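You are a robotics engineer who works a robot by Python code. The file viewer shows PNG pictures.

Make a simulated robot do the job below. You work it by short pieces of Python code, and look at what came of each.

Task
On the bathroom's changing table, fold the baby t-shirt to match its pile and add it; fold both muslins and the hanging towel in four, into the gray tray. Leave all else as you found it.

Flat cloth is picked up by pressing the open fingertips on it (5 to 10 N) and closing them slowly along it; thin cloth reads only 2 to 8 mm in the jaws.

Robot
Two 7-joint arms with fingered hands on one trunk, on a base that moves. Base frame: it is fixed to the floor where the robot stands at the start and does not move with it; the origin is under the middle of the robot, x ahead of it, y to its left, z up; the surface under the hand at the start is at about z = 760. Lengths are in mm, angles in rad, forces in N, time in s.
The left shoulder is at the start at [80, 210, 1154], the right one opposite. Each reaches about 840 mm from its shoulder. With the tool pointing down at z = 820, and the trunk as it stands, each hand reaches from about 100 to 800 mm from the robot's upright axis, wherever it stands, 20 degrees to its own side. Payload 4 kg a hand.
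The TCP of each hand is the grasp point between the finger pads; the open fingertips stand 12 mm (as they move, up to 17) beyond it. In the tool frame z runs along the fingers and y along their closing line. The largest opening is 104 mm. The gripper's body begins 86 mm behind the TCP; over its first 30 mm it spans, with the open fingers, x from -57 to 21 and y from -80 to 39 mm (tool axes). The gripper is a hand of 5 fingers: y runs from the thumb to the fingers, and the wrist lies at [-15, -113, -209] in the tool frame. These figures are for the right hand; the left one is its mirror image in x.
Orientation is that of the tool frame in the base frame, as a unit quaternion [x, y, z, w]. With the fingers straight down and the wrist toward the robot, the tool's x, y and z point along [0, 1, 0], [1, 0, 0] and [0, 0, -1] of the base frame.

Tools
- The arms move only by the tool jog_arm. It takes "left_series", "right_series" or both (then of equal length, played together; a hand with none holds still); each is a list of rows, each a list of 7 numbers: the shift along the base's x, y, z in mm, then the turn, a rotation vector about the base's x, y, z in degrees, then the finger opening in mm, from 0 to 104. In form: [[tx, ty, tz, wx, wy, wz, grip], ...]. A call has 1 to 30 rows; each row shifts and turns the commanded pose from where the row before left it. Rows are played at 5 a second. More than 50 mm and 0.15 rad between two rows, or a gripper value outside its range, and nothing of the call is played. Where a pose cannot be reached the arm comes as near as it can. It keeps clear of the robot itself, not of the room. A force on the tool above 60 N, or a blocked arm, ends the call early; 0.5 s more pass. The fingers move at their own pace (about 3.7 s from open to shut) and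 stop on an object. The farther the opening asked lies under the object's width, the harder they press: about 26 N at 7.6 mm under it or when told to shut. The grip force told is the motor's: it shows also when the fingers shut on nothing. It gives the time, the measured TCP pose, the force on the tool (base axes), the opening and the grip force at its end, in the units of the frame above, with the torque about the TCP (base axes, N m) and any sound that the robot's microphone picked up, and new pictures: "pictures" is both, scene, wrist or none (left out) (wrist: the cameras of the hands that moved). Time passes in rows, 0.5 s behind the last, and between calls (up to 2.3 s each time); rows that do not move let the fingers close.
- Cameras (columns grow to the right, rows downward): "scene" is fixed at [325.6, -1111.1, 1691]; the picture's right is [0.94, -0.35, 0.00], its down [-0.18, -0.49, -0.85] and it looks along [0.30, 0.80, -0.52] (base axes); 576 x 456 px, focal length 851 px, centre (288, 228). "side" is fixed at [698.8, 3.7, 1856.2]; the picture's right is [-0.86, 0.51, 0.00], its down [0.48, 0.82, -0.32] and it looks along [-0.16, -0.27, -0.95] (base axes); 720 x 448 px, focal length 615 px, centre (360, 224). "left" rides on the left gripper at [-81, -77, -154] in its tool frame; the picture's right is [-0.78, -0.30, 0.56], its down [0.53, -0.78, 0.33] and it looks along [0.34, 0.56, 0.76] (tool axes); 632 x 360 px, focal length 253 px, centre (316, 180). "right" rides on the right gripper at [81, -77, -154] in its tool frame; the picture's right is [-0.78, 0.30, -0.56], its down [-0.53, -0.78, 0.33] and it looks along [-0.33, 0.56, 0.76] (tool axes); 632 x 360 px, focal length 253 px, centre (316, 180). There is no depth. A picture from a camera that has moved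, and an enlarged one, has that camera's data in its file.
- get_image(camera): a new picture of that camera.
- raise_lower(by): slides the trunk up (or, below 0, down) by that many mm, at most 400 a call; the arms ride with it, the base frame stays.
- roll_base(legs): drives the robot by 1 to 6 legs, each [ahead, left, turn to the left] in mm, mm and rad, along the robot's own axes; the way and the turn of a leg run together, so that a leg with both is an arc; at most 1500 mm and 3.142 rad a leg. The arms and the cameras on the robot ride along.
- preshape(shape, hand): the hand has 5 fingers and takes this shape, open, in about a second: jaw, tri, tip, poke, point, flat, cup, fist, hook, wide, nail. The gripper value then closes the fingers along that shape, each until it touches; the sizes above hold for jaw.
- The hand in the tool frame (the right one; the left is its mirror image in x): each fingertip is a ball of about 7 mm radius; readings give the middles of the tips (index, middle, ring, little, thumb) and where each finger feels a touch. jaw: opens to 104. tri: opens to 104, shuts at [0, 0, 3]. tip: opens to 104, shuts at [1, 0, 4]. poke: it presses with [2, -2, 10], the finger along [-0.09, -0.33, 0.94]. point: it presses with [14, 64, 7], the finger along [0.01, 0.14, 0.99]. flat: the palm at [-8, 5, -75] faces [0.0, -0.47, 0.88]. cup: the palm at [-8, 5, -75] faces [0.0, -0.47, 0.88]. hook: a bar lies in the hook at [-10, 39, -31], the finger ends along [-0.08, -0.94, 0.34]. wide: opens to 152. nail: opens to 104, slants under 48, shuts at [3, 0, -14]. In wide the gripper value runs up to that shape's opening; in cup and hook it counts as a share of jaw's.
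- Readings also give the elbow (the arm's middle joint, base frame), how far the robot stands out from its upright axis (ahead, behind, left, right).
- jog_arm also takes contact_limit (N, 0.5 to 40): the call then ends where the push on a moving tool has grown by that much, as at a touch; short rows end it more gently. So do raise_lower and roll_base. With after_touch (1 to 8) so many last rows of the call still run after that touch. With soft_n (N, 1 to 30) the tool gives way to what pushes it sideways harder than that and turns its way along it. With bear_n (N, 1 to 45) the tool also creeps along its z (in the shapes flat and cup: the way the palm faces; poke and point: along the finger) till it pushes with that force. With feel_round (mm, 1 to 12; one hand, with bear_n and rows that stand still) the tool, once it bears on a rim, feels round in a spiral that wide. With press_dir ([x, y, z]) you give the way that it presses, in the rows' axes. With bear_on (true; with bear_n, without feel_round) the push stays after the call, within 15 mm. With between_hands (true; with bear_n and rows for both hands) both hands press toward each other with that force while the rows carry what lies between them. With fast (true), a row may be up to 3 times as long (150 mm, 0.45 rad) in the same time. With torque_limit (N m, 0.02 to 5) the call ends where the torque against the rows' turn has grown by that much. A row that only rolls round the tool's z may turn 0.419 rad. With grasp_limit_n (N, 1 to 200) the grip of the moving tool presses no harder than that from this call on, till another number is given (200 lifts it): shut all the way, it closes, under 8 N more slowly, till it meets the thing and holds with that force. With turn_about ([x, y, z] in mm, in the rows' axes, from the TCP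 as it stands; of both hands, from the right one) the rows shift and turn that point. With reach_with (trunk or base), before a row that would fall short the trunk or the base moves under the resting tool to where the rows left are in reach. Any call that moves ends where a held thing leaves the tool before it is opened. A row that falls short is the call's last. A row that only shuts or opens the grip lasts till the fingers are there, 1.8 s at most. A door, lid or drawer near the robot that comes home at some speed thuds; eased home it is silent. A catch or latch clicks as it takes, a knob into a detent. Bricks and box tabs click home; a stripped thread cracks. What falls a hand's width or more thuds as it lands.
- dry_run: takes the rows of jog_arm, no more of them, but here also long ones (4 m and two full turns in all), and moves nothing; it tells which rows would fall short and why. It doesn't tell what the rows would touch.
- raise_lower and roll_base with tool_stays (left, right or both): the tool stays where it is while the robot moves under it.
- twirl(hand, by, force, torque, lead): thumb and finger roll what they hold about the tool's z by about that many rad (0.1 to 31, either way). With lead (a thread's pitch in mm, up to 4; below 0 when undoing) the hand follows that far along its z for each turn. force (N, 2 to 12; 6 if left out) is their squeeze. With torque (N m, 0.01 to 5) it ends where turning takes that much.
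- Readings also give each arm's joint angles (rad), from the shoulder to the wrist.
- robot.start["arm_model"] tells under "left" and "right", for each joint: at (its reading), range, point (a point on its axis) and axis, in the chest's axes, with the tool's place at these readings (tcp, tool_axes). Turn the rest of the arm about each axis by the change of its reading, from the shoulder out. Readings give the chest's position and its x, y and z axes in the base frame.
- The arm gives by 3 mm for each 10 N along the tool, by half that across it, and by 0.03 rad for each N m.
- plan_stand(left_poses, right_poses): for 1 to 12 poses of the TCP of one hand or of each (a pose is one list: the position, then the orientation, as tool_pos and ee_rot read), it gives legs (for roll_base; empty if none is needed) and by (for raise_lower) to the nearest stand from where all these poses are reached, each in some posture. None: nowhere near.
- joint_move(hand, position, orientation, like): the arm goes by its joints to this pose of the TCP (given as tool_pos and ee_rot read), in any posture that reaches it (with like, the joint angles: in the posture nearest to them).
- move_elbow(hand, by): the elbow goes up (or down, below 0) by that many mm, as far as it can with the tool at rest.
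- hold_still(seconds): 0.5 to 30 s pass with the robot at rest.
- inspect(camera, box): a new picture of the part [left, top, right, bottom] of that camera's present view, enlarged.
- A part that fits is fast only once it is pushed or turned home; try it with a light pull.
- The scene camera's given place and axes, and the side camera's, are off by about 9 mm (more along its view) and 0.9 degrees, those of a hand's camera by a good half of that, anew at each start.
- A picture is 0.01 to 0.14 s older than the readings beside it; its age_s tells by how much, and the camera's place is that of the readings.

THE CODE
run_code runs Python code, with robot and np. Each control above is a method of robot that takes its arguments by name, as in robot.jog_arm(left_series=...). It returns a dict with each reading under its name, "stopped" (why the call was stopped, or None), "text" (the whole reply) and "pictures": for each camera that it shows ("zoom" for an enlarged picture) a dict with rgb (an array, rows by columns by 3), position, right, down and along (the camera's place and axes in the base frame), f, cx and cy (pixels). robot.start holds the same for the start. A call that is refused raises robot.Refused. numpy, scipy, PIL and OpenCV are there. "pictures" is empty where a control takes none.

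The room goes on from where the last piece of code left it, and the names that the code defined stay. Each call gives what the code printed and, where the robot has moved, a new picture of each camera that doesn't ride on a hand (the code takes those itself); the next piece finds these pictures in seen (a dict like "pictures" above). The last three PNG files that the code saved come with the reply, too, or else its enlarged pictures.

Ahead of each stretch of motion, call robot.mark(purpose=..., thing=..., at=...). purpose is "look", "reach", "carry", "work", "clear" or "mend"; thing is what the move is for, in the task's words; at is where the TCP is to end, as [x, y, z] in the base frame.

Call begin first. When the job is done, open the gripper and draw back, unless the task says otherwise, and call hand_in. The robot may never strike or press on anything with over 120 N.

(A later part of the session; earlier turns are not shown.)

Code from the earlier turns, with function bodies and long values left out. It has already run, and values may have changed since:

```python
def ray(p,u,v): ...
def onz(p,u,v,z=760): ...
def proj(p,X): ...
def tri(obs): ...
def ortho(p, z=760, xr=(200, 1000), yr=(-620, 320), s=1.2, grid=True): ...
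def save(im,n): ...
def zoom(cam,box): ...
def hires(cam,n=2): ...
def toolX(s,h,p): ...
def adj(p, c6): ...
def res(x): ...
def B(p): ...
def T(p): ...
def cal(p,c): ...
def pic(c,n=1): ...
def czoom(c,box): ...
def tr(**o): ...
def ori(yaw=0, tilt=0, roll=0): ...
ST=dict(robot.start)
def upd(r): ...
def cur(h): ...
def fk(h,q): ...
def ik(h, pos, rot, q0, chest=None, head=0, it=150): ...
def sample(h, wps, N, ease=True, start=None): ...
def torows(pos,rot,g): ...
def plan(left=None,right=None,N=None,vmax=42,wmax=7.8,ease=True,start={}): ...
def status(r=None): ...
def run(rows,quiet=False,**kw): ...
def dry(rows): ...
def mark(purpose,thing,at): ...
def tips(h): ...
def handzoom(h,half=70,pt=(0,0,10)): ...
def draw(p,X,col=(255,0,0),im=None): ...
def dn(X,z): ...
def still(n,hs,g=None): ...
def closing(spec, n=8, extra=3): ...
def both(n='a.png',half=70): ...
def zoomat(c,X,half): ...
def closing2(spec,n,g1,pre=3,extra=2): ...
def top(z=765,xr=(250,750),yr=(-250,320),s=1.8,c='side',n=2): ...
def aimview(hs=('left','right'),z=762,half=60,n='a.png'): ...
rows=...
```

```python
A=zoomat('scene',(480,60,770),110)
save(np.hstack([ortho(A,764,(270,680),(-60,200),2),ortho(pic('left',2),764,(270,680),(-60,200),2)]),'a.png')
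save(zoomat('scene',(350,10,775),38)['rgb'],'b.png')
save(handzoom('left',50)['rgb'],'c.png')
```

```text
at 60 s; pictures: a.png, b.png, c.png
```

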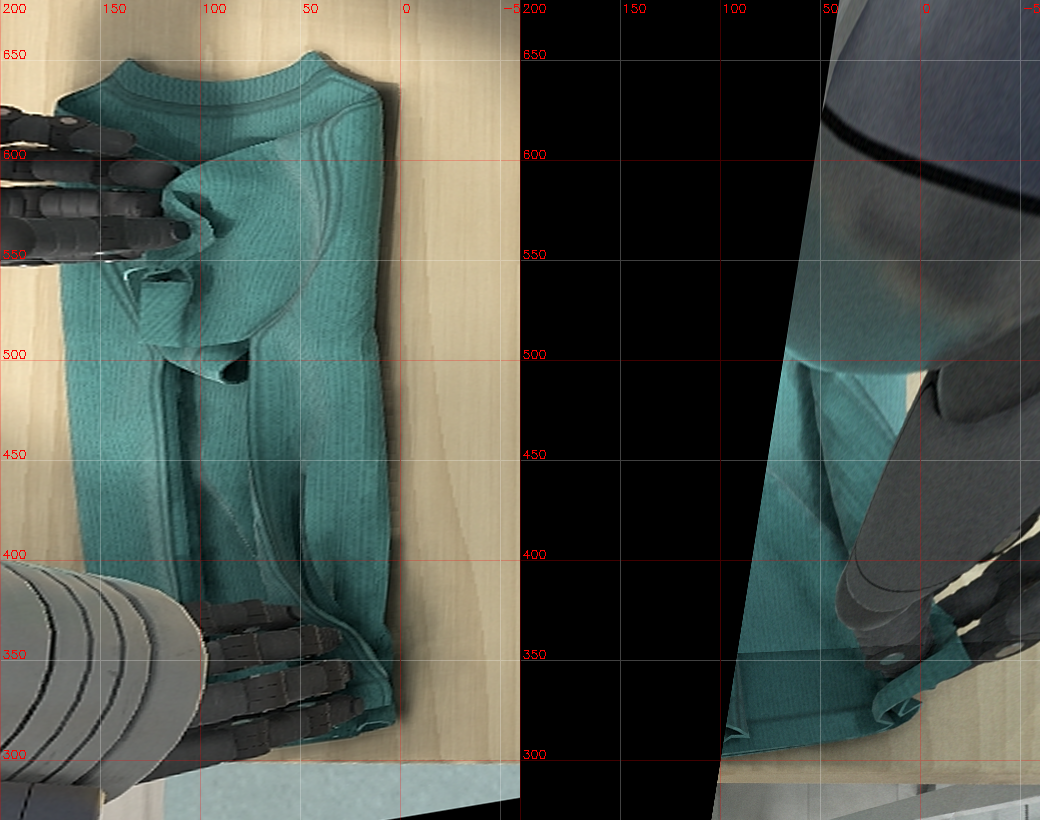

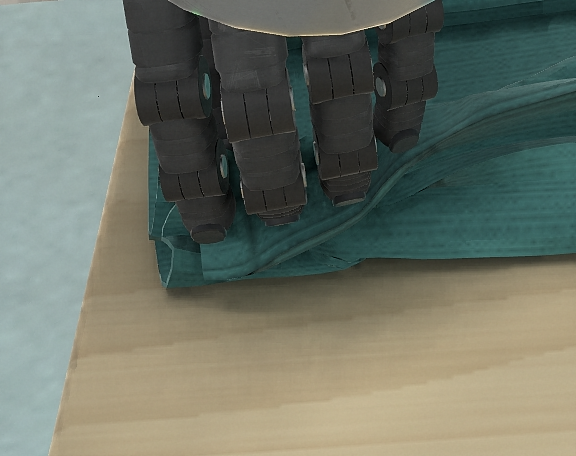

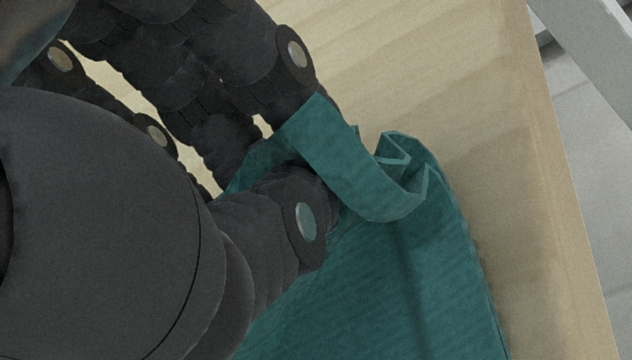

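```python
run(plan(left=[(1,(337,22,786),None,None)],right=[(1,(565,114,792),ori(88,-30),None)],N=3),quiet=True)
mark('clear','baby t-shirt (let go of right side)',(560,185,850))
rows=plan(left=[(0.3,(336,26,787),ori(-86,16),20),(0.5,(335,42,783),ori(-88,4),22),(0.78,(335,84,784),ori(-90,0),22),(1,(335,112,835),ori(-85,0),28)],
          right=[(0.3,(565,122,793),ori(88,-22),20),(0.5,(565,138,789),ori(88,-10),22),(0.78,(565,172,790),ori(86,-2),22),(1,(562,190,850),ori(80,0),28)],N=16)
r=run(rows)
A=zoomat('scene',(480,60,770),110)
save(np.hstack([ortho(A,768,(270,680),(-60,200),2),ortho(pic('right',2),768,(270,680),(-60,200),2)]),'a.png')
save(A['rgb'],'b.png');save(top(765),'c.png')
```

```text
left joints allow a turn about the tool's z of: [0.873, -0.524]
  right joints allow a turn about the tool's z of: [2.094, -0.698]
left [335.  112.6 835.3] y [ 0.08 -1.   -0.  ] z [ 0.  0. -1.] F [-1.1 -0.8  0.2] w 26.6 gf 0.0 q [-1.17  1.42  1.88  1.86 -0.92 -1.83 -2.46] elb [ 190.  -27. 1113.]
right [562.4 189.9 850.6] y [ 0.17  0.99 -0.  ] z [-0. -0. -1.] F [-0.9 -0.3 -2.1] w 27.2 gf 0.0 q [ 0.15  1.16 -1.17  0.98  1.3  -1.07 -0.5 ] elb [ 400. -179. 1027.]
at 65 s; pictures: scene, side, a.png, b.png, c.png
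```

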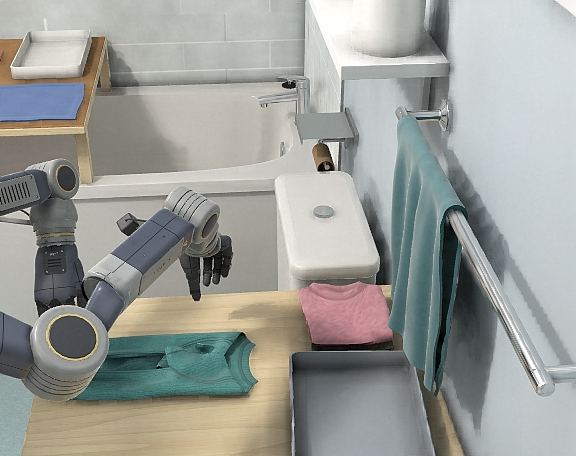

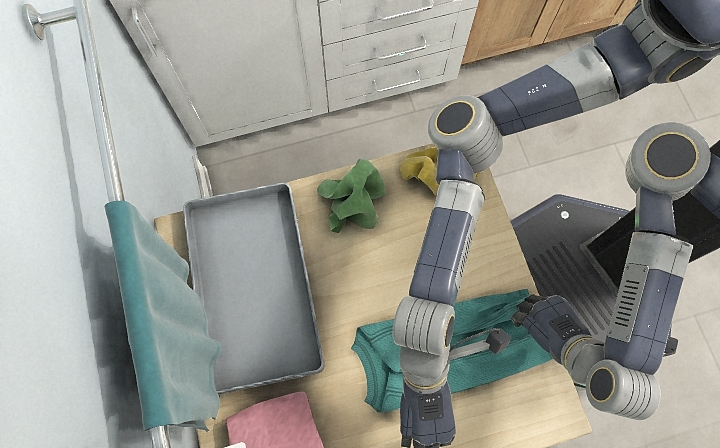

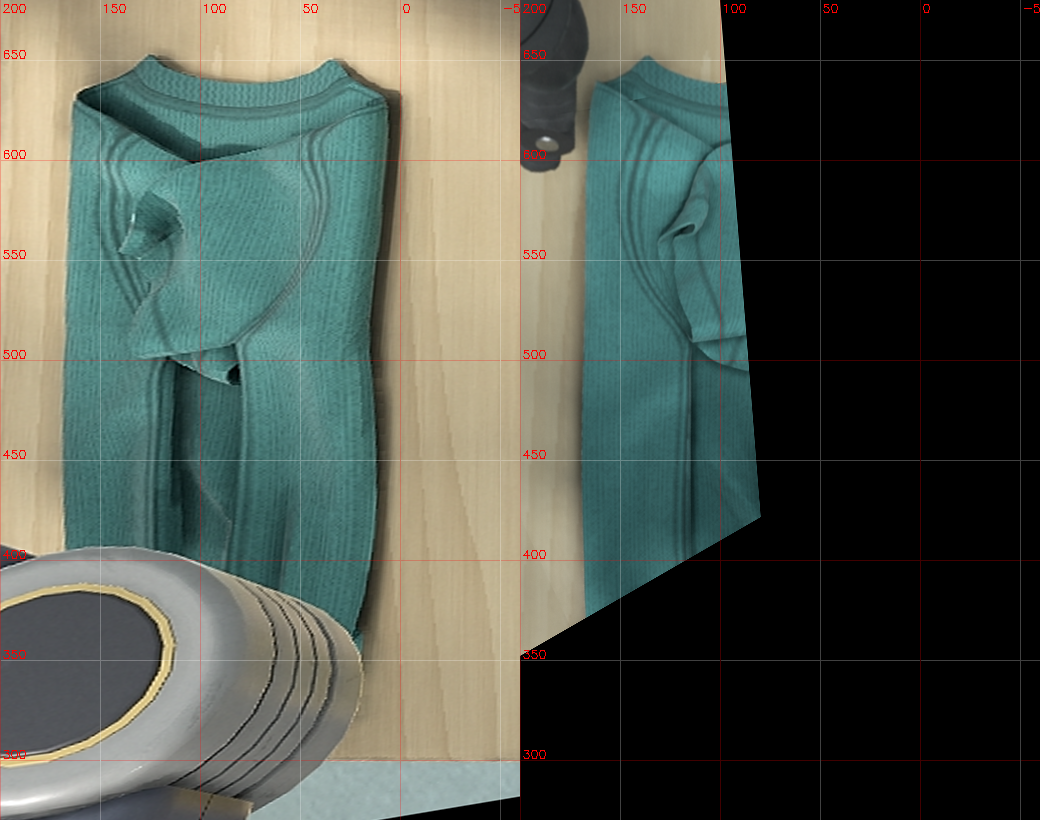

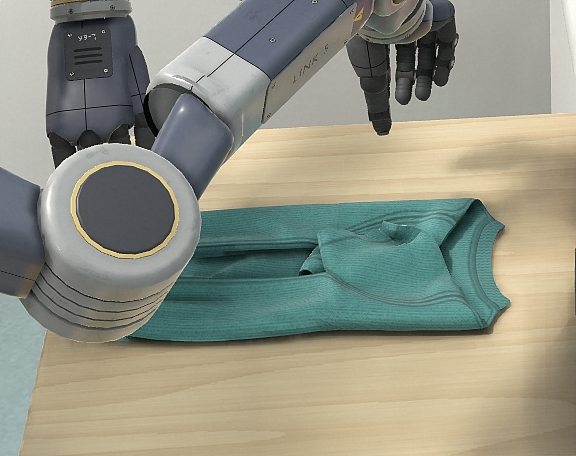

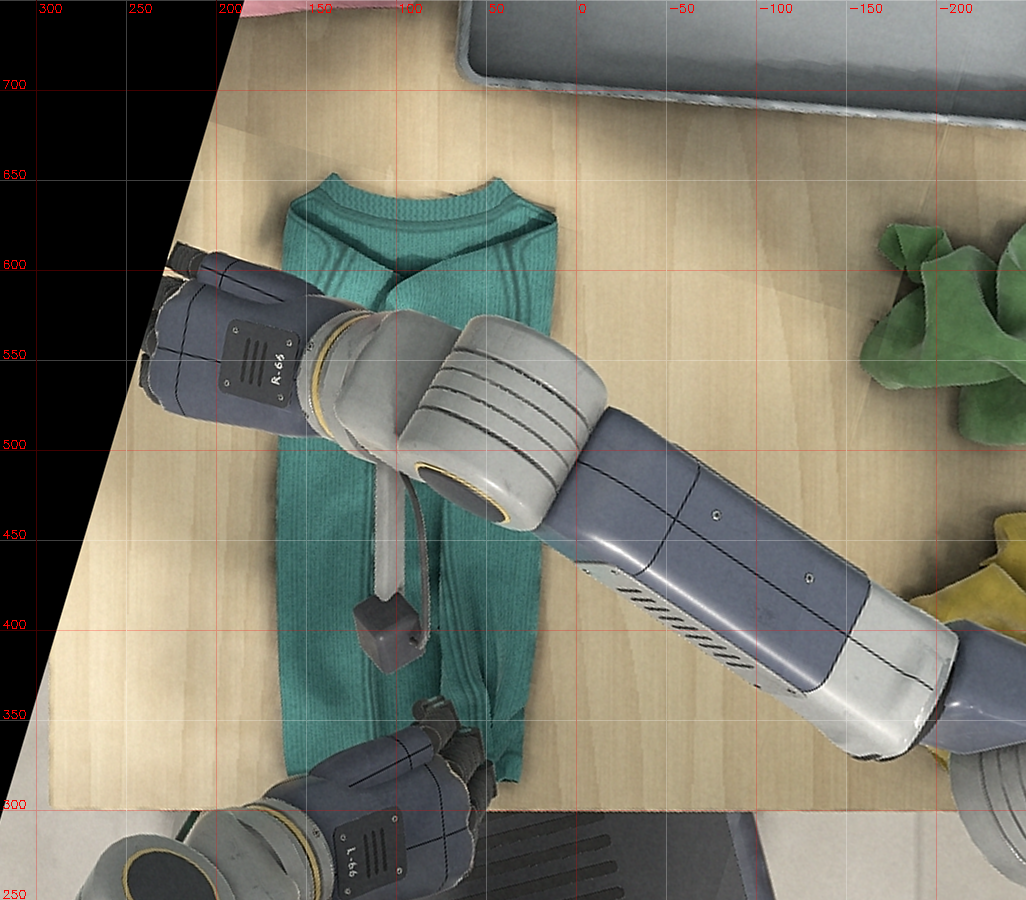

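```python
Lh=pic('left',3)
save(ortho(Lh,765,(270,480),(-30,220),4),'a.png')
save(handzoom('left',100,pt=(0,0,70))['rgb'],'b.png')
save(zoomat('side',(380,90,765),60)['rgb'],'c.png')
```

```text
at 65 s; pictures: a.png, b.png, c.png
```

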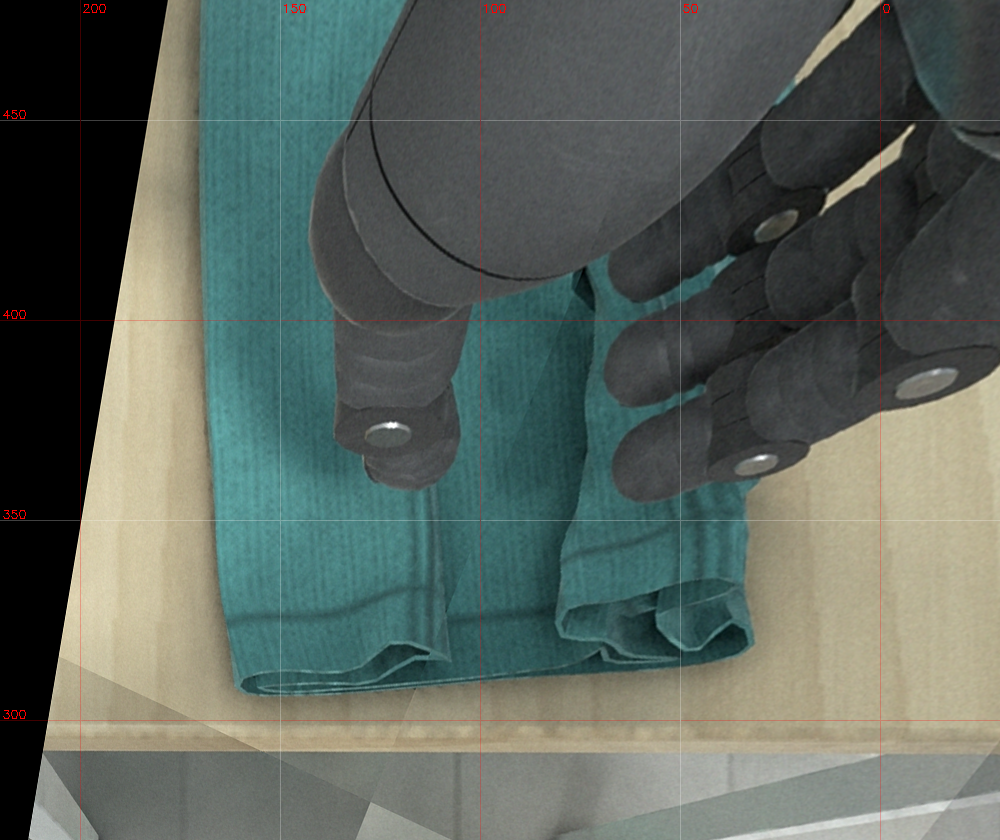

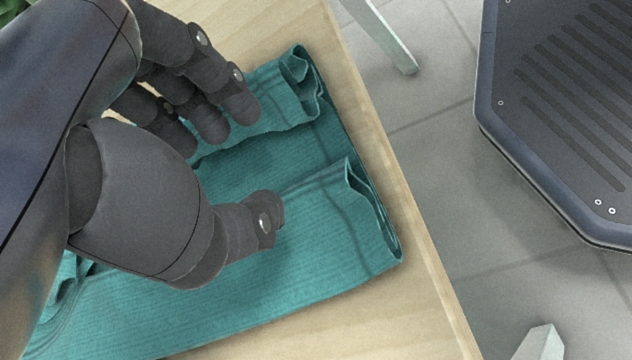

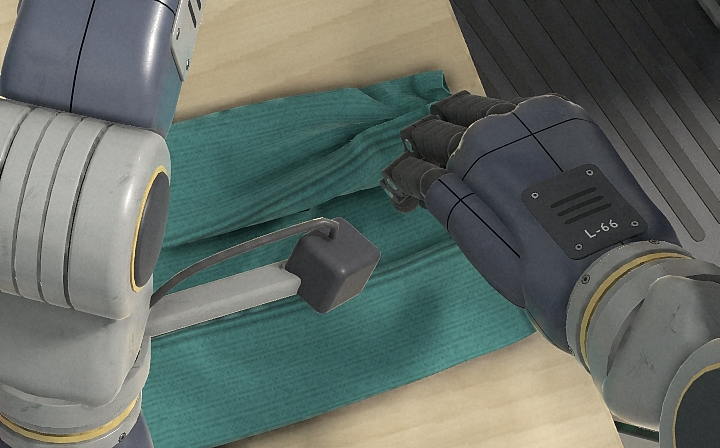

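```python
print(ori(0,0,4).apply([0,0,-1]))
OL=ori(-28,0,-3);OR=ori(28,0,3)
rows=plan(left=[(0.35,(420,190,860),ori(-65),30),(0.8,(605,160,825),ori(-32,0,-3),30),(1,(626,146,792),OL,30)],
          right=[(0.35,(590,70,860),ori(58),30),(0.75,(620,22,825),ori(32,0,3),30),(1,(624,27,792),OR,30)],N=12)
dry(rows)
ql=ST['left_joint angles'];qr=ST['right_joint angles']
def chk(h,seq,q=None,**kw):
    q=ST[h+'_joint angles'] if q is None else q
    for pos,o in seq:
        q,e,m,PP=ik(h,pos,o,q,**kw);print(h,pos,q.round(2),'err',round(e,1),'m',round(m,2),PP[3].round(0),PP[5].round(0))
chk('left',[((626,146,773),OL),((480,146,860),ori(-30,15)),((340,146,795),ori(-35,28)),((325,145,780),ori(65)),((760,245,940),ori(-20,20)),((875,245,810),ori(-20,25))])
chk('right',[((624,27,773),OR),((480,27,860),ori(30,15)),((340,27,795),ori(35,28)),((465,145,780),ori(115)),((760,110,940),ori(25,20)),((875,110,810),ori(25,25))])
```

```text
[ 0.         -0.06975647  0.99756405]
16 rows: every row is in reach
left fingertips at the last pose, as now bent (base frame): [[654.0, -25.0, 788.0], [665.0, -12.0, 787.0], [677.0, 0.0, 789.0], [689.0, 11.0, 801.0], [627.0, 9.0, 789.0]]
right fingertips at the last pose, as now bent (base frame): [[631.0, -111.0, 787.0], [635.0, -127.0, 787.0], [639.0, -144.0, 789.0], [646.0, -158.0, 801.0], [592.0, -127.0, 788.0]]
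left (626, 146, 773) [-0.61  1.03  1.08  0.79 -0.32 -1.1  -0.93] err 0.0 m 0.75 [257. 116. 992.] [538. 222. 981.]
left (480, 146, 860) [-0.62  0.34  0.52  1.8   0.38 -1.37 -0.64] err 0.0 m 0.63 [102. 184. 866.] [ 346.  241. 1033.]
left (340, 146, 795) [-0.48 -0.43  0.36  2.03  1.04 -0.83 -1.04] err 0.0 m 0.53 [-112.  251.  889.] [186. 272. 926.]
left (325, 145, 780) [ 1.13 -0.71 -1.52  1.82 -1.31 -1.44  1.12] err 0.0 m 0.44 [-31.  34. 928.] [263.  49. 989.]
left (760, 245, 940) [ 1.87 -1.15 -1.74  1.29 -0.28 -1.39 -1.41] err 660.6 m 0.0 [ 151.  -20. 1029.] [ 440.   58. 1050.]
left (875, 245, 810) [ 1.87 -1.09 -1.6   0.98 -0.02 -1.23 -1.67] err 883.6 m 0.0 [ 147.  -14. 1014.] [440.   1. 951.]
right (624, 27, 773) [ 0.51  0.79 -1.09  1.25  0.57 -1.02  0.29] err 0.0 m 0.98 [ 323. -257.  939.] [536. -49. 981.]
right (480, 27, 860) [ 0.63  0.13 -0.94  2.06  0.06 -1.23  0.08] err 0.0 m 0.51 [ 148. -210.  856.] [ 346.  -68. 1033.]
right (340, 27, 795) [-0.07 -0.71 -0.29  2.15 -0.04 -0.33 -0.16] err 0.0 m 0.42 [ -71. -255.  940.] [186. -99. 927.]
right (465, 145, 780) [ 0.23  0.91 -1.12  1.1   1.37 -1.31 -1.14] err 0.0 m 0.7 [ 360. -201.  965.] [526.  49. 989.]
right (760, 110, 940) [ 0.15  1.13 -0.8   0.9   0.43 -0.85  0.35] err 0.0 m 0.87 [ 393. -175. 1014.] [ 605.   21. 1098.]
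right (875, 110, 810) [-0.01  1.42  0.44  0.03  1.47 -0.01 -1.97] err 346.7 m 0.0 [ 410. -103. 1091.] [ 704.  -42. 1073.]
at 65 s; pictures: scene, side
```

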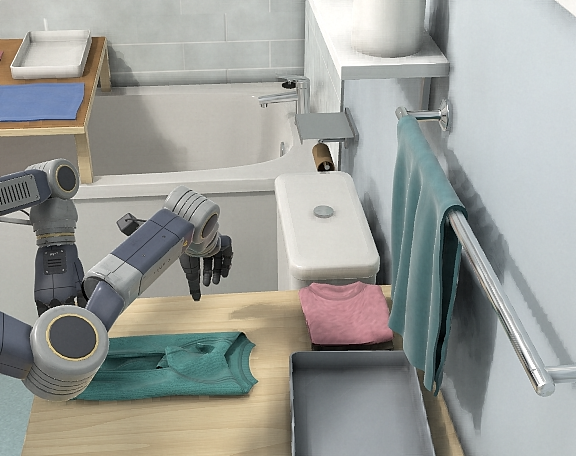

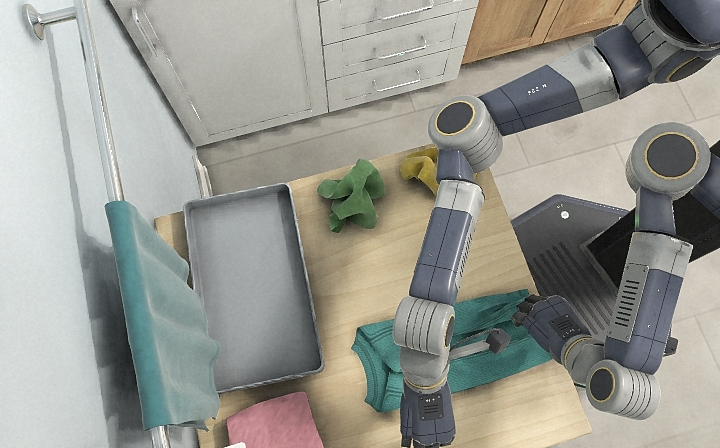

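```python
mark('reach','baby t-shirt (both shoulders)',(624,27,775))
r=run(rows)
aimview(z=765,half=55);print(tips('left').round(1),tips('right').round(1))
```

```text
left joints allow a turn about the tool's z of: [0.698, -1.745]
  right joints allow a turn about the tool's z of: [2.094, -1.571]
left [625.9 146.2 791.3] y [ 0.88 -0.47 -0.  ] z [-0.03 -0.04 -1.  ] F [-1.6 -0.8  0.3] w 28.7 gf 0.1 q [-0.67  1.38  1.86  0.85 -0.94 -0.96 -1.23] elb [ 289.   83. 1103.]
right [623.6  26.9 790.8] y [0.88 0.47 0.  ] z [-0.02  0.04 -1.  ] F [ 0.  -0.6  0.9] w 29.1 gf 0.0 q [ 0.58  0.93 -1.29  1.3   0.67 -1.01  0.43] elb [ 345. -282.  971.]
[[642.4 130.3 787.1]
 [650.8 145.1 786.4]
 [659.  160.5 788.6]
 [667.3 174.3 800.6]
 [606.1 156.5 788.3]] [[ 6.400e+02  4.230e+01  7.871e+02]
 [ 6.479e+02  2.810e+01  7.852e+02]
 [ 6.561e+02  1.240e+01  7.888e+02]
 [ 6.654e+02 -3.000e-01  8.015e+02]
 [ 6.047e+02  1.620e+01  7.874e+02]]
at 69 s; pictures: scene, side, a.png
```

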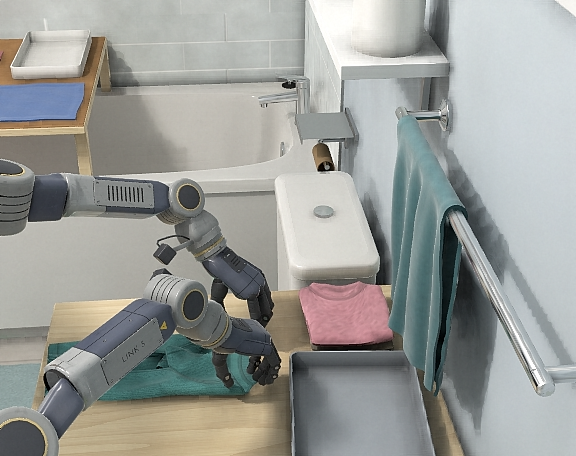

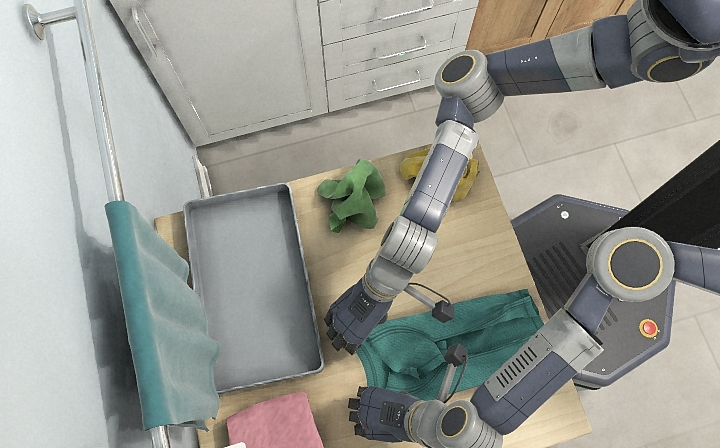

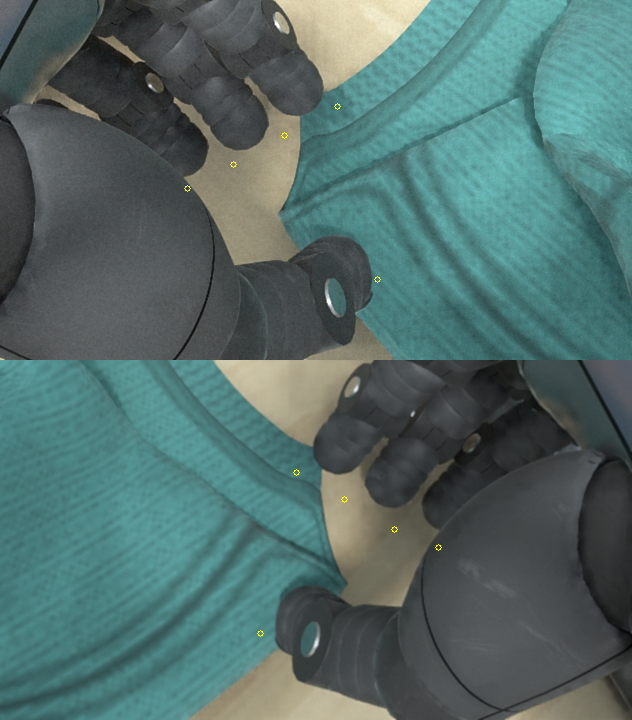

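```python
run(plan(left=[(1,(626,144,778),None,None)],right=[(1,(624,29,778),None,None)],N=2),quiet=True)
mark('work','baby t-shirt (pinch shoulders)',(617,25,773))
r=run(closing2({'left':-7,'right':-7},5,13,extra=1),bear_n=7)
print(ST['left_fingertips'],ST['right_fingertips'])
L,Rr=both('a.png',40)
```

```text
left joints allow a turn about the tool's z of: [0.698, -1.745]
  right joints allow a turn about the tool's z of: [1.92, -1.571]
left [621.1 146.1 772.1] y [ 0.88 -0.47  0.  ] z [-0.02 -0.05 -1.  ] F [-0.1 -0.   7.5] w 12.9 gf 5.9 q [-0.66  1.35  1.89  0.84 -0.92 -0.92 -1.27] elb [ 288.   85. 1094.]
right [617.8  27.2 771.2] y [0.88 0.47 0.01] z [-0.01  0.05 -1.  ] F [1.3 0.7 7.7] w 13.7 gf 8.8 q [ 0.59  0.88 -1.3   1.29  0.63 -0.96  0.43] elb [ 335. -281.  960.]
[[-6.2, 11.0, 3.0], [11.0, 13.5, 3.1], [28.5, 9.5, 1.3], [43.0, 11.7, -12.0], [-1.8, -3.6, -0.1]] [[5.5, 11.2, 1.8], [-11.1, 11.5, 2.9], [-28.6, 10.3, 1.4], [-42.5, 11.0, -11.6], [2.2, -4.1, -0.9]]
at 72 s; pictures: scene, side, a.png
```

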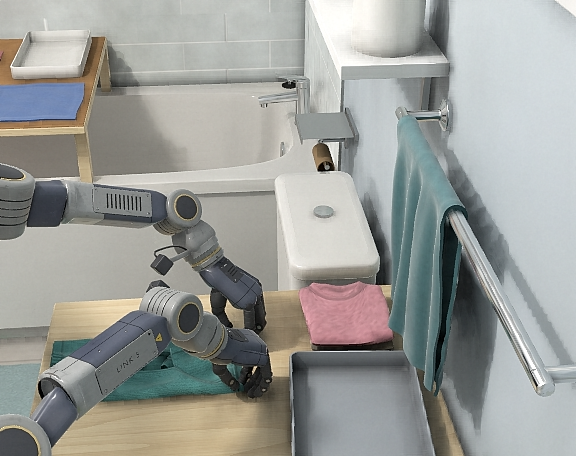

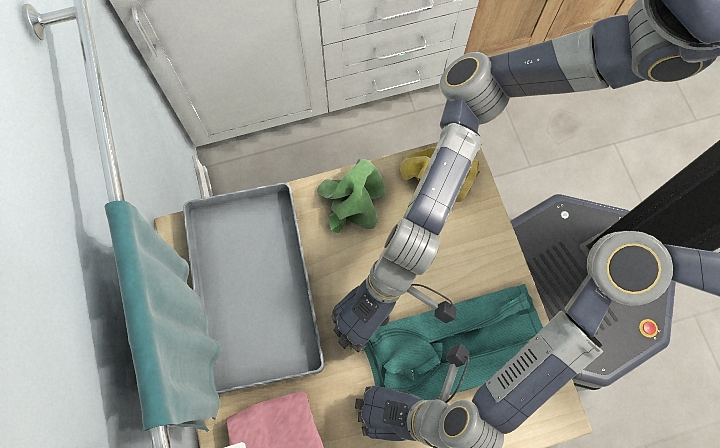

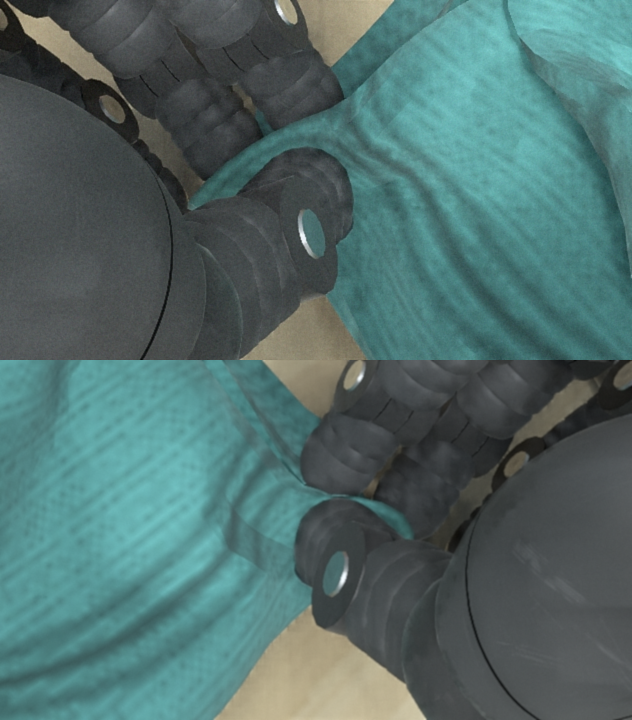

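```python
run({h:[[0,0,0,0,0,0,g] for g in (7,2.5,2.5,2.5)] for h in('left','right')},quiet=True)
print(ST['left_gripper_width'],ST['right_gripper_width'],ST['left_fingertips'],ST['right_fingertips'])
mark('work','baby t-shirt (fold collar half over)',(600,27,825))
r=run(plan(left=[(0.35,(620,146,788),None,None),(1,(600,147,825),ori(-30,5,-3),None)],right=[(0.35,(617,27,788),None,None),(1,(597,27,825),ori(30,5,3),None)],N=6))
print(ST['left_fingertips'],ST['right_fingertips'])
L,Rr=both('a.png',80)
save(zoomat('scene',(500,80,790),100)['rgb'],'b.png')
save(top(763),'c.png')
```

```text
7.1 6.3 [[-5.6, 10.4, 4.5], [12.0, 9.8, 3.4], [27.6, 5.1, 1.3], [43.4, 6.7, -12.1], [-2.1, -3.8, 0.9]] [[4.5, 9.5, 3.7], [-10.6, 9.2, 3.0], [-28.2, 4.9, 1.4], [-43.5, 5.7, -11.9], [1.4, -3.8, 1.5]]
  left joints allow a turn about the tool's z of: [1.047, -0.873]
  right joints allow a turn about the tool's z of: [2.618, -2.094]
left [599.  148.  820.1] y [ 0.86 -0.5   0.08] z [ 0.05 -0.09 -1.  ] F [-0.9 -1.5 -0.7] w 3.6 gf 3.7 q [-0.76  1.45  1.91  1.12 -0.82 -1.06 -1.47] elb [ 277.   58. 1126.]
right [597.   25.3 820.1] y [0.86 0.5  0.08] z [ 0.04  0.08 -1.  ] F [-0.3 -0.4 -0.1] w 6.0 gf 12.0 q [ 0.69  0.87 -1.3   1.51  0.6  -1.05  0.44] elb [ 324. -300.  958.]
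[[-5.8, 9.4, 4.2], [10.7, 8.4, 4.5], [28.8, 4.0, 0.1], [43.0, 5.3, -11.8], [-0.8, -5.5, 1.8]] [[4.5, 9.5, 3.7], [-9.9, 8.2, 2.8], [-28.2, 4.9, 1.4], [-43.5, 5.7, -11.9], [1.4, -3.8, 1.5]]
at 76 s; pictures: scene, side, a.png, b.png, c.png
```

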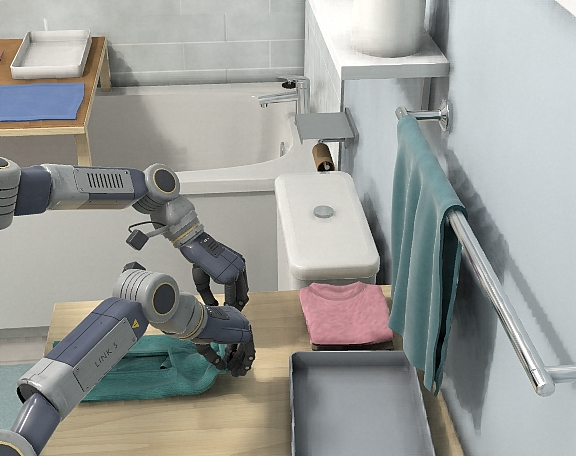

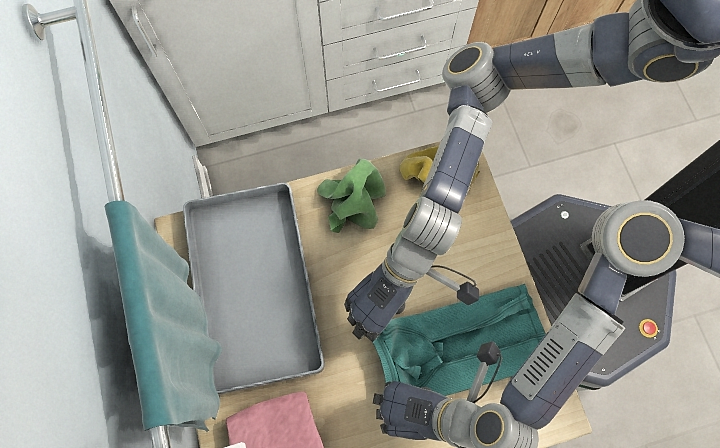

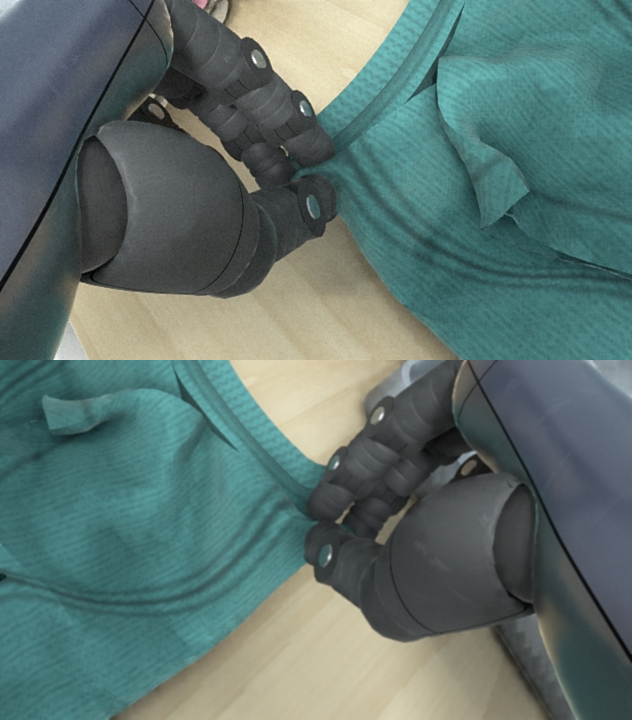

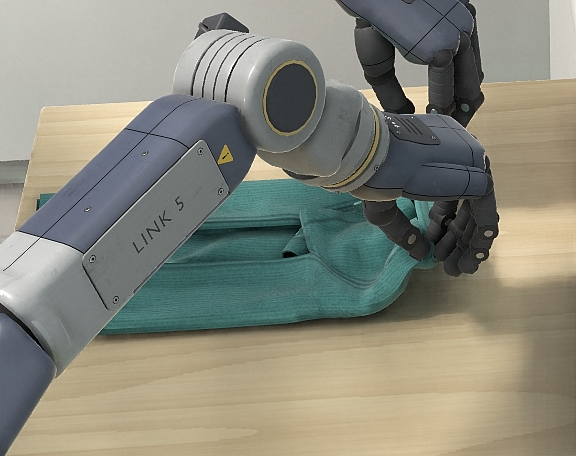

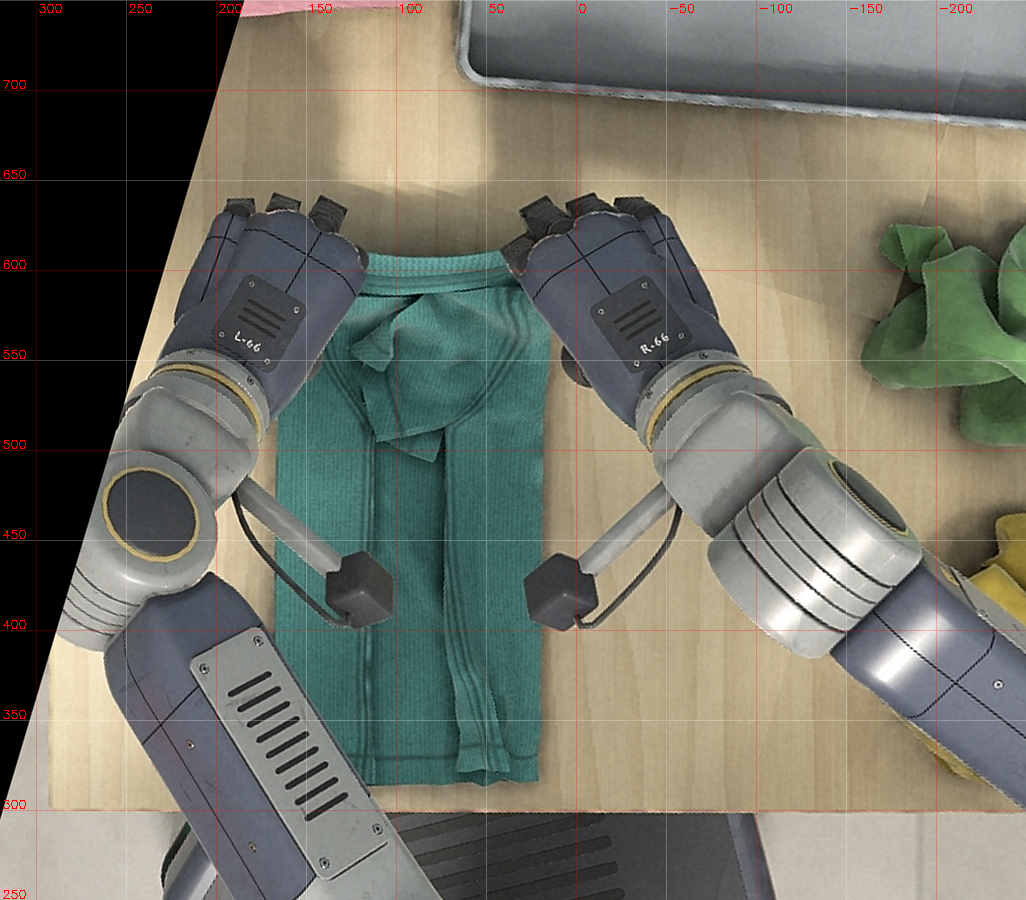

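```python
def arc(v,sg):
    return [(0.25,(548,v-2,868),ori(sg*31,10,sg*3),None),(0.5,(480,v,886),ori(sg*33,16,sg*3),None),(0.78,(402,v,855),ori(sg*35,23,sg*2),None),(1,(358,v,797),ori(sg*36,28,0),None)]
rows=plan(left=arc(154,-1),right=arc(32,1),N=16)
dry(rows)
mark('work','baby t-shirt (fold collar half over)',(352,32,795))
r=run(rows)
L,Rr=both('a.png',110)
save(zoomat('scene',(430,80,790),100)['rgb'],'b.png')
save(top(772),'c.png')
```

```text
16 rows: every row is in reach
left fingertips at the last pose, as now bent (base frame): [[384.0, 54.0, 797.0], [398.0, 65.0, 797.0], [407.0, 80.0, 798.0], [415.0, 94.0, 810.0], [381.0, 68.0, 791.0]]
right fingertips at the last pose, as now bent (base frame): [[363.0, -45.0, 798.0], [367.0, -59.0, 798.0], [370.0, -78.0, 798.0], [371.0, -93.0, 810.0], [352.0, -53.0, 794.0]]
  left joints allow a turn about the tool's z of: [0.698, -1.222]
  right joints allow a turn about the tool's z of: [0.0, -2.094]
left [358.  153.7 796.7] y [ 0.72 -0.52  0.47] z [ 0.38 -0.27 -0.89] F [-2.3 -0.7  0.8] w 0.0 gf 0.4 q [-0.94  1.27  2.43  1.99 -0.04 -1.84 -2.42] elb [ 241.   25. 1081.]
right [357.3  32.  797. ] y [0.72 0.52 0.47] z [ 0.38  0.28 -0.88] F [-1.3 -0.3  1.2] w 6.0 gf 11.4 q [ 0.22 -0.7  -0.4   2.14  0.36 -0.44 -0.68] elb [ -79. -196.  936.]
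at 87 s; pictures: scene, side, a.png, b.png, c.png
```

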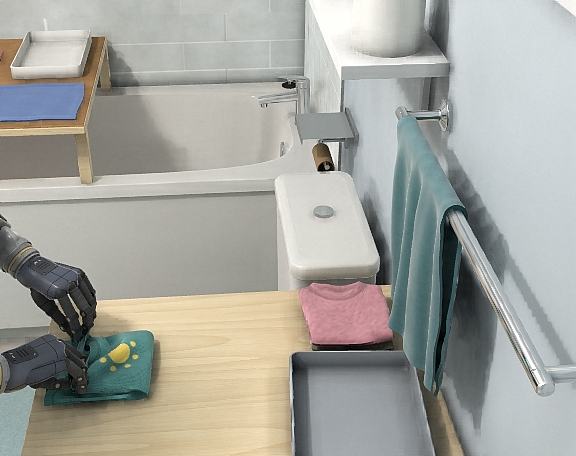

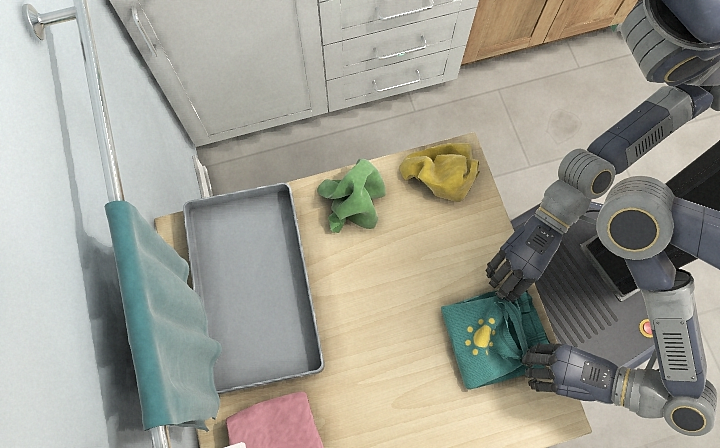

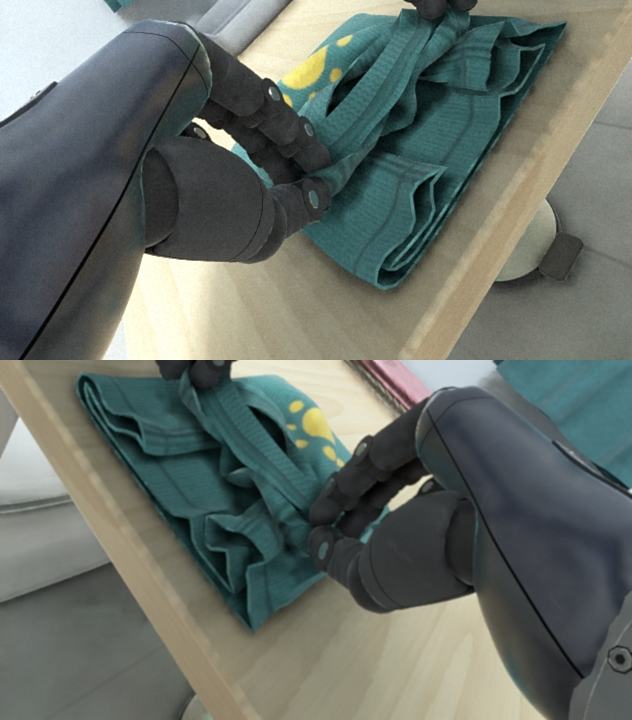

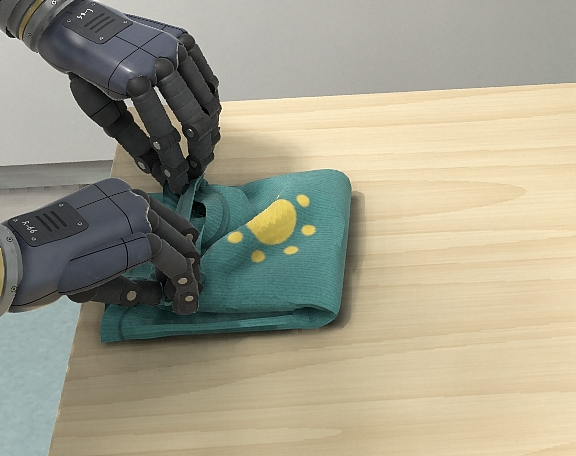

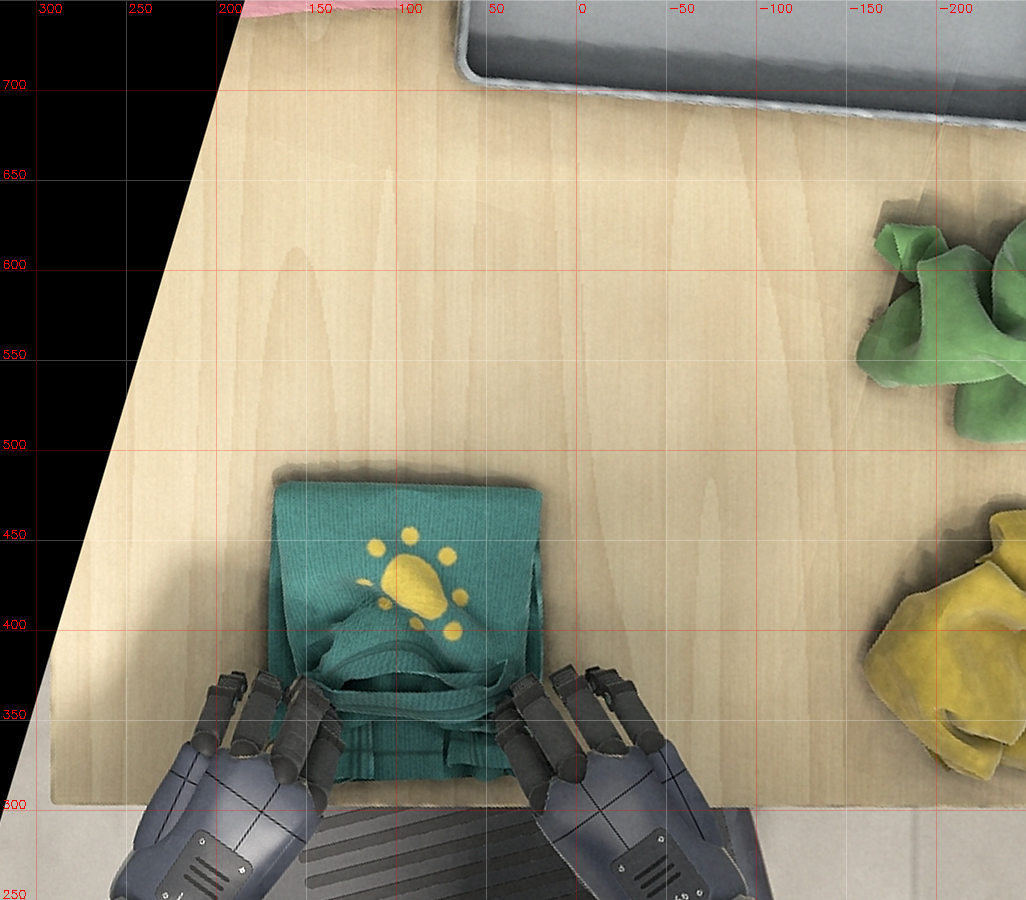

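```python
rows=plan(left=[(0.4,(350,158,799),ori(-38,22),20),(0.75,(322,166,797),ori(-40,10),22),(1,(305,180,835),ori(-38,4),28)],
          right=[(0.4,(350,28,799),ori(38,22),20),(0.75,(322,20,797),ori(42,10),22),(1,(310,5,835),ori(50,4),28)],N=12)
dry(rows)
mark('clear','baby t-shirt (let go of shoulders)',(310,5,835))
r=run(rows)
L,Rr=both('a.png',130)
save(zoomat('scene',(400,90,780),70)['rgb'],'b.png')
save(ortho(zoomat('side',(400,90,775),70),775,(280,520),(-20,220),4),'c.png')
```

```text
12 rows: every row is in reach
left fingertips at the last pose, as now bent (base frame): [[338.0, 93.0, 832.0], [352.0, 103.0, 832.0], [361.0, 119.0, 835.0], [373.0, 127.0, 848.0], [334.0, 108.0, 832.0]]
right fingertips at the last pose, as now bent (base frame): [[308.0, -58.0, 831.0], [315.0, -71.0, 832.0], [323.0, -88.0, 834.0], [332.0, -100.0, 847.0], [299.0, -70.0, 833.0]]
  left joints allow a turn about the tool's z of: [1.047, -0.349]
  right joints allow a turn about the tool's z of: [0.349, -4.014]
left [304.3 179.4 835.8] y [ 0.79 -0.61  0.08] z [ 0.06 -0.05 -1.  ] F [-0.8 -0.3  0.2] w 27.6 gf 0.0 q [-1.12  1.42  2.12  2.25 -0.5  -1.68 -2.21] elb [ 204.  -18. 1120.]
right [310.5   5.9 834.6] y [0.64 0.77 0.07] z [ 0.04  0.06 -1.  ] F [-0.5 -1.  -0.3] w 27.2 gf 0.0 q [ 0.42 -0.45 -0.63  2.39  0.1  -1.39 -0.54] elb [ -17. -171.  891.]
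at 94 s; pictures: scene, side, a.png, b.png, c.png
```

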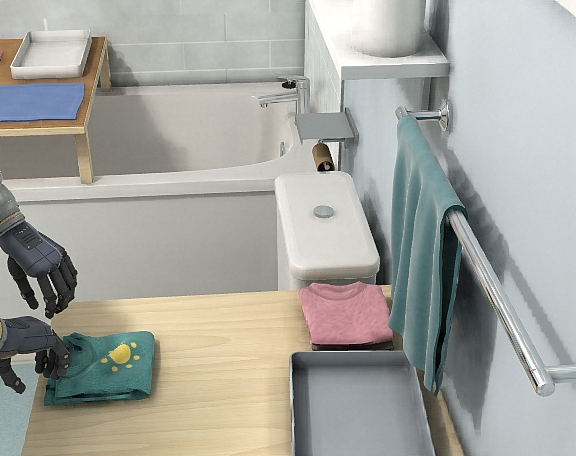

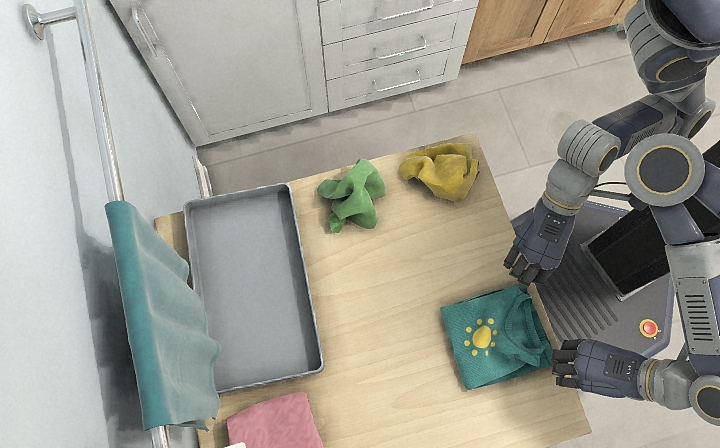

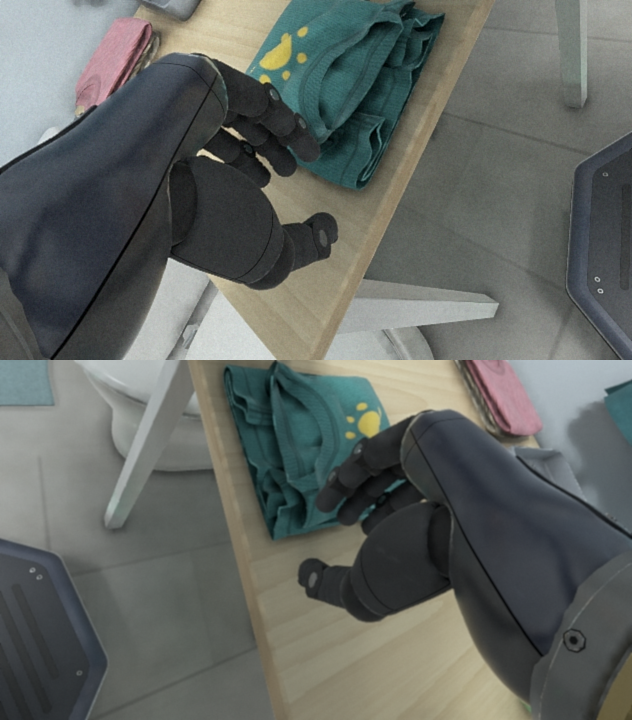

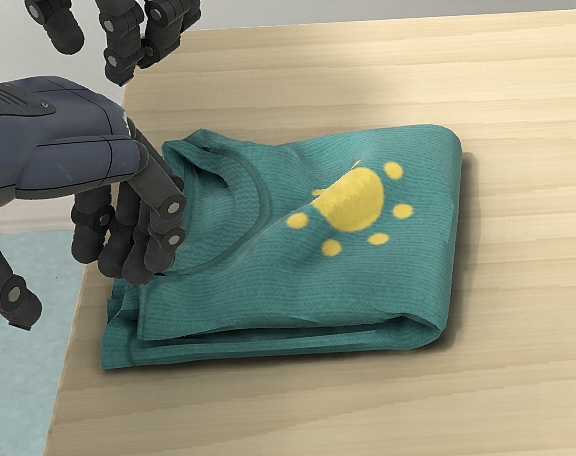

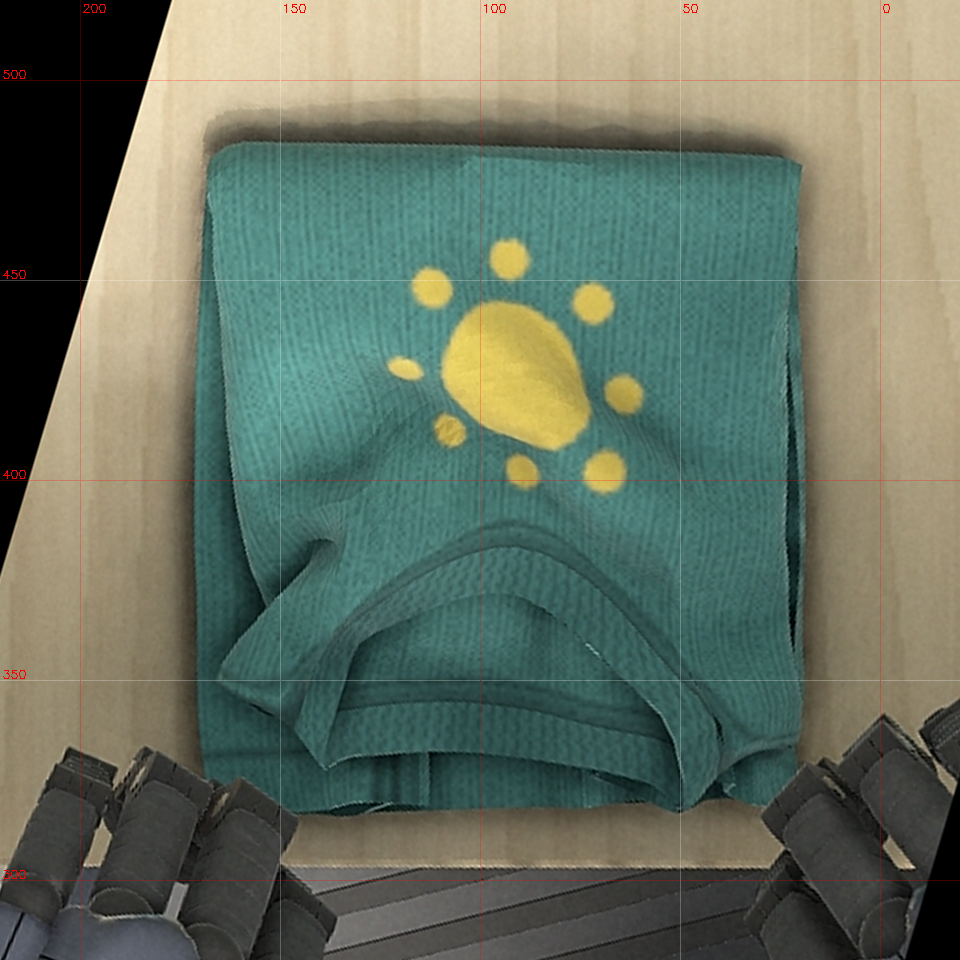

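```python
Lh=pic('left',2);Rh=pic('right',2);Sd=pic('side',2)
save(Lh['rgb'],'a.png');save(Rh['rgb'],'b.png');save(Sd['rgb'],'c.png')
A=zoomat('scene',(400,90,780),70);Bs=zoomat('side',(400,90,775),70)
for name,uv,X in [('sun top',(352,165),(428,105)),('dot',(298,220),(402,89)),('dot',(393,170),(448,112)),('dot',(378,238),(421,64)),('dot',(331,247),(402,69)),('dot',(402,211),(444,72))]:
    u,v=proj(Bs,(*X,775));print(name,tri([(A,*uv),(Bs,u,v)]))
```

```text
sun top (array([433.47613296, 106.69032485, 803.59379964]), [array([1.7, 0.3]), array([ 1.7, -0.5])])
dot (array([404.92253633,  89.7075438 , 784.97324727]), [array([-1.1, -0. ]), array([-0.8,  0.2])])
dot (array([451.75244647, 112.97577194, 793.89879621]), [array([0.1, 0.1]), array([ 0.2, -0.1])])
dot (array([436.18447347,  65.38923629, 793.60473763]), [array([-22.,  -3.]), array([-19.2,   5. ])])
dot (array([413.99951893,  69.69460564, 785.78663708]), [array([-18.7,  -2.7]), array([-16.3,   4.4])])
dot (array([454.00366207,  74.12283182, 800.61422262]), [array([-9.5, -1.1]), array([-8.3,  2.2])])
at 94 s; pictures: a.png, b.png, c.png
```

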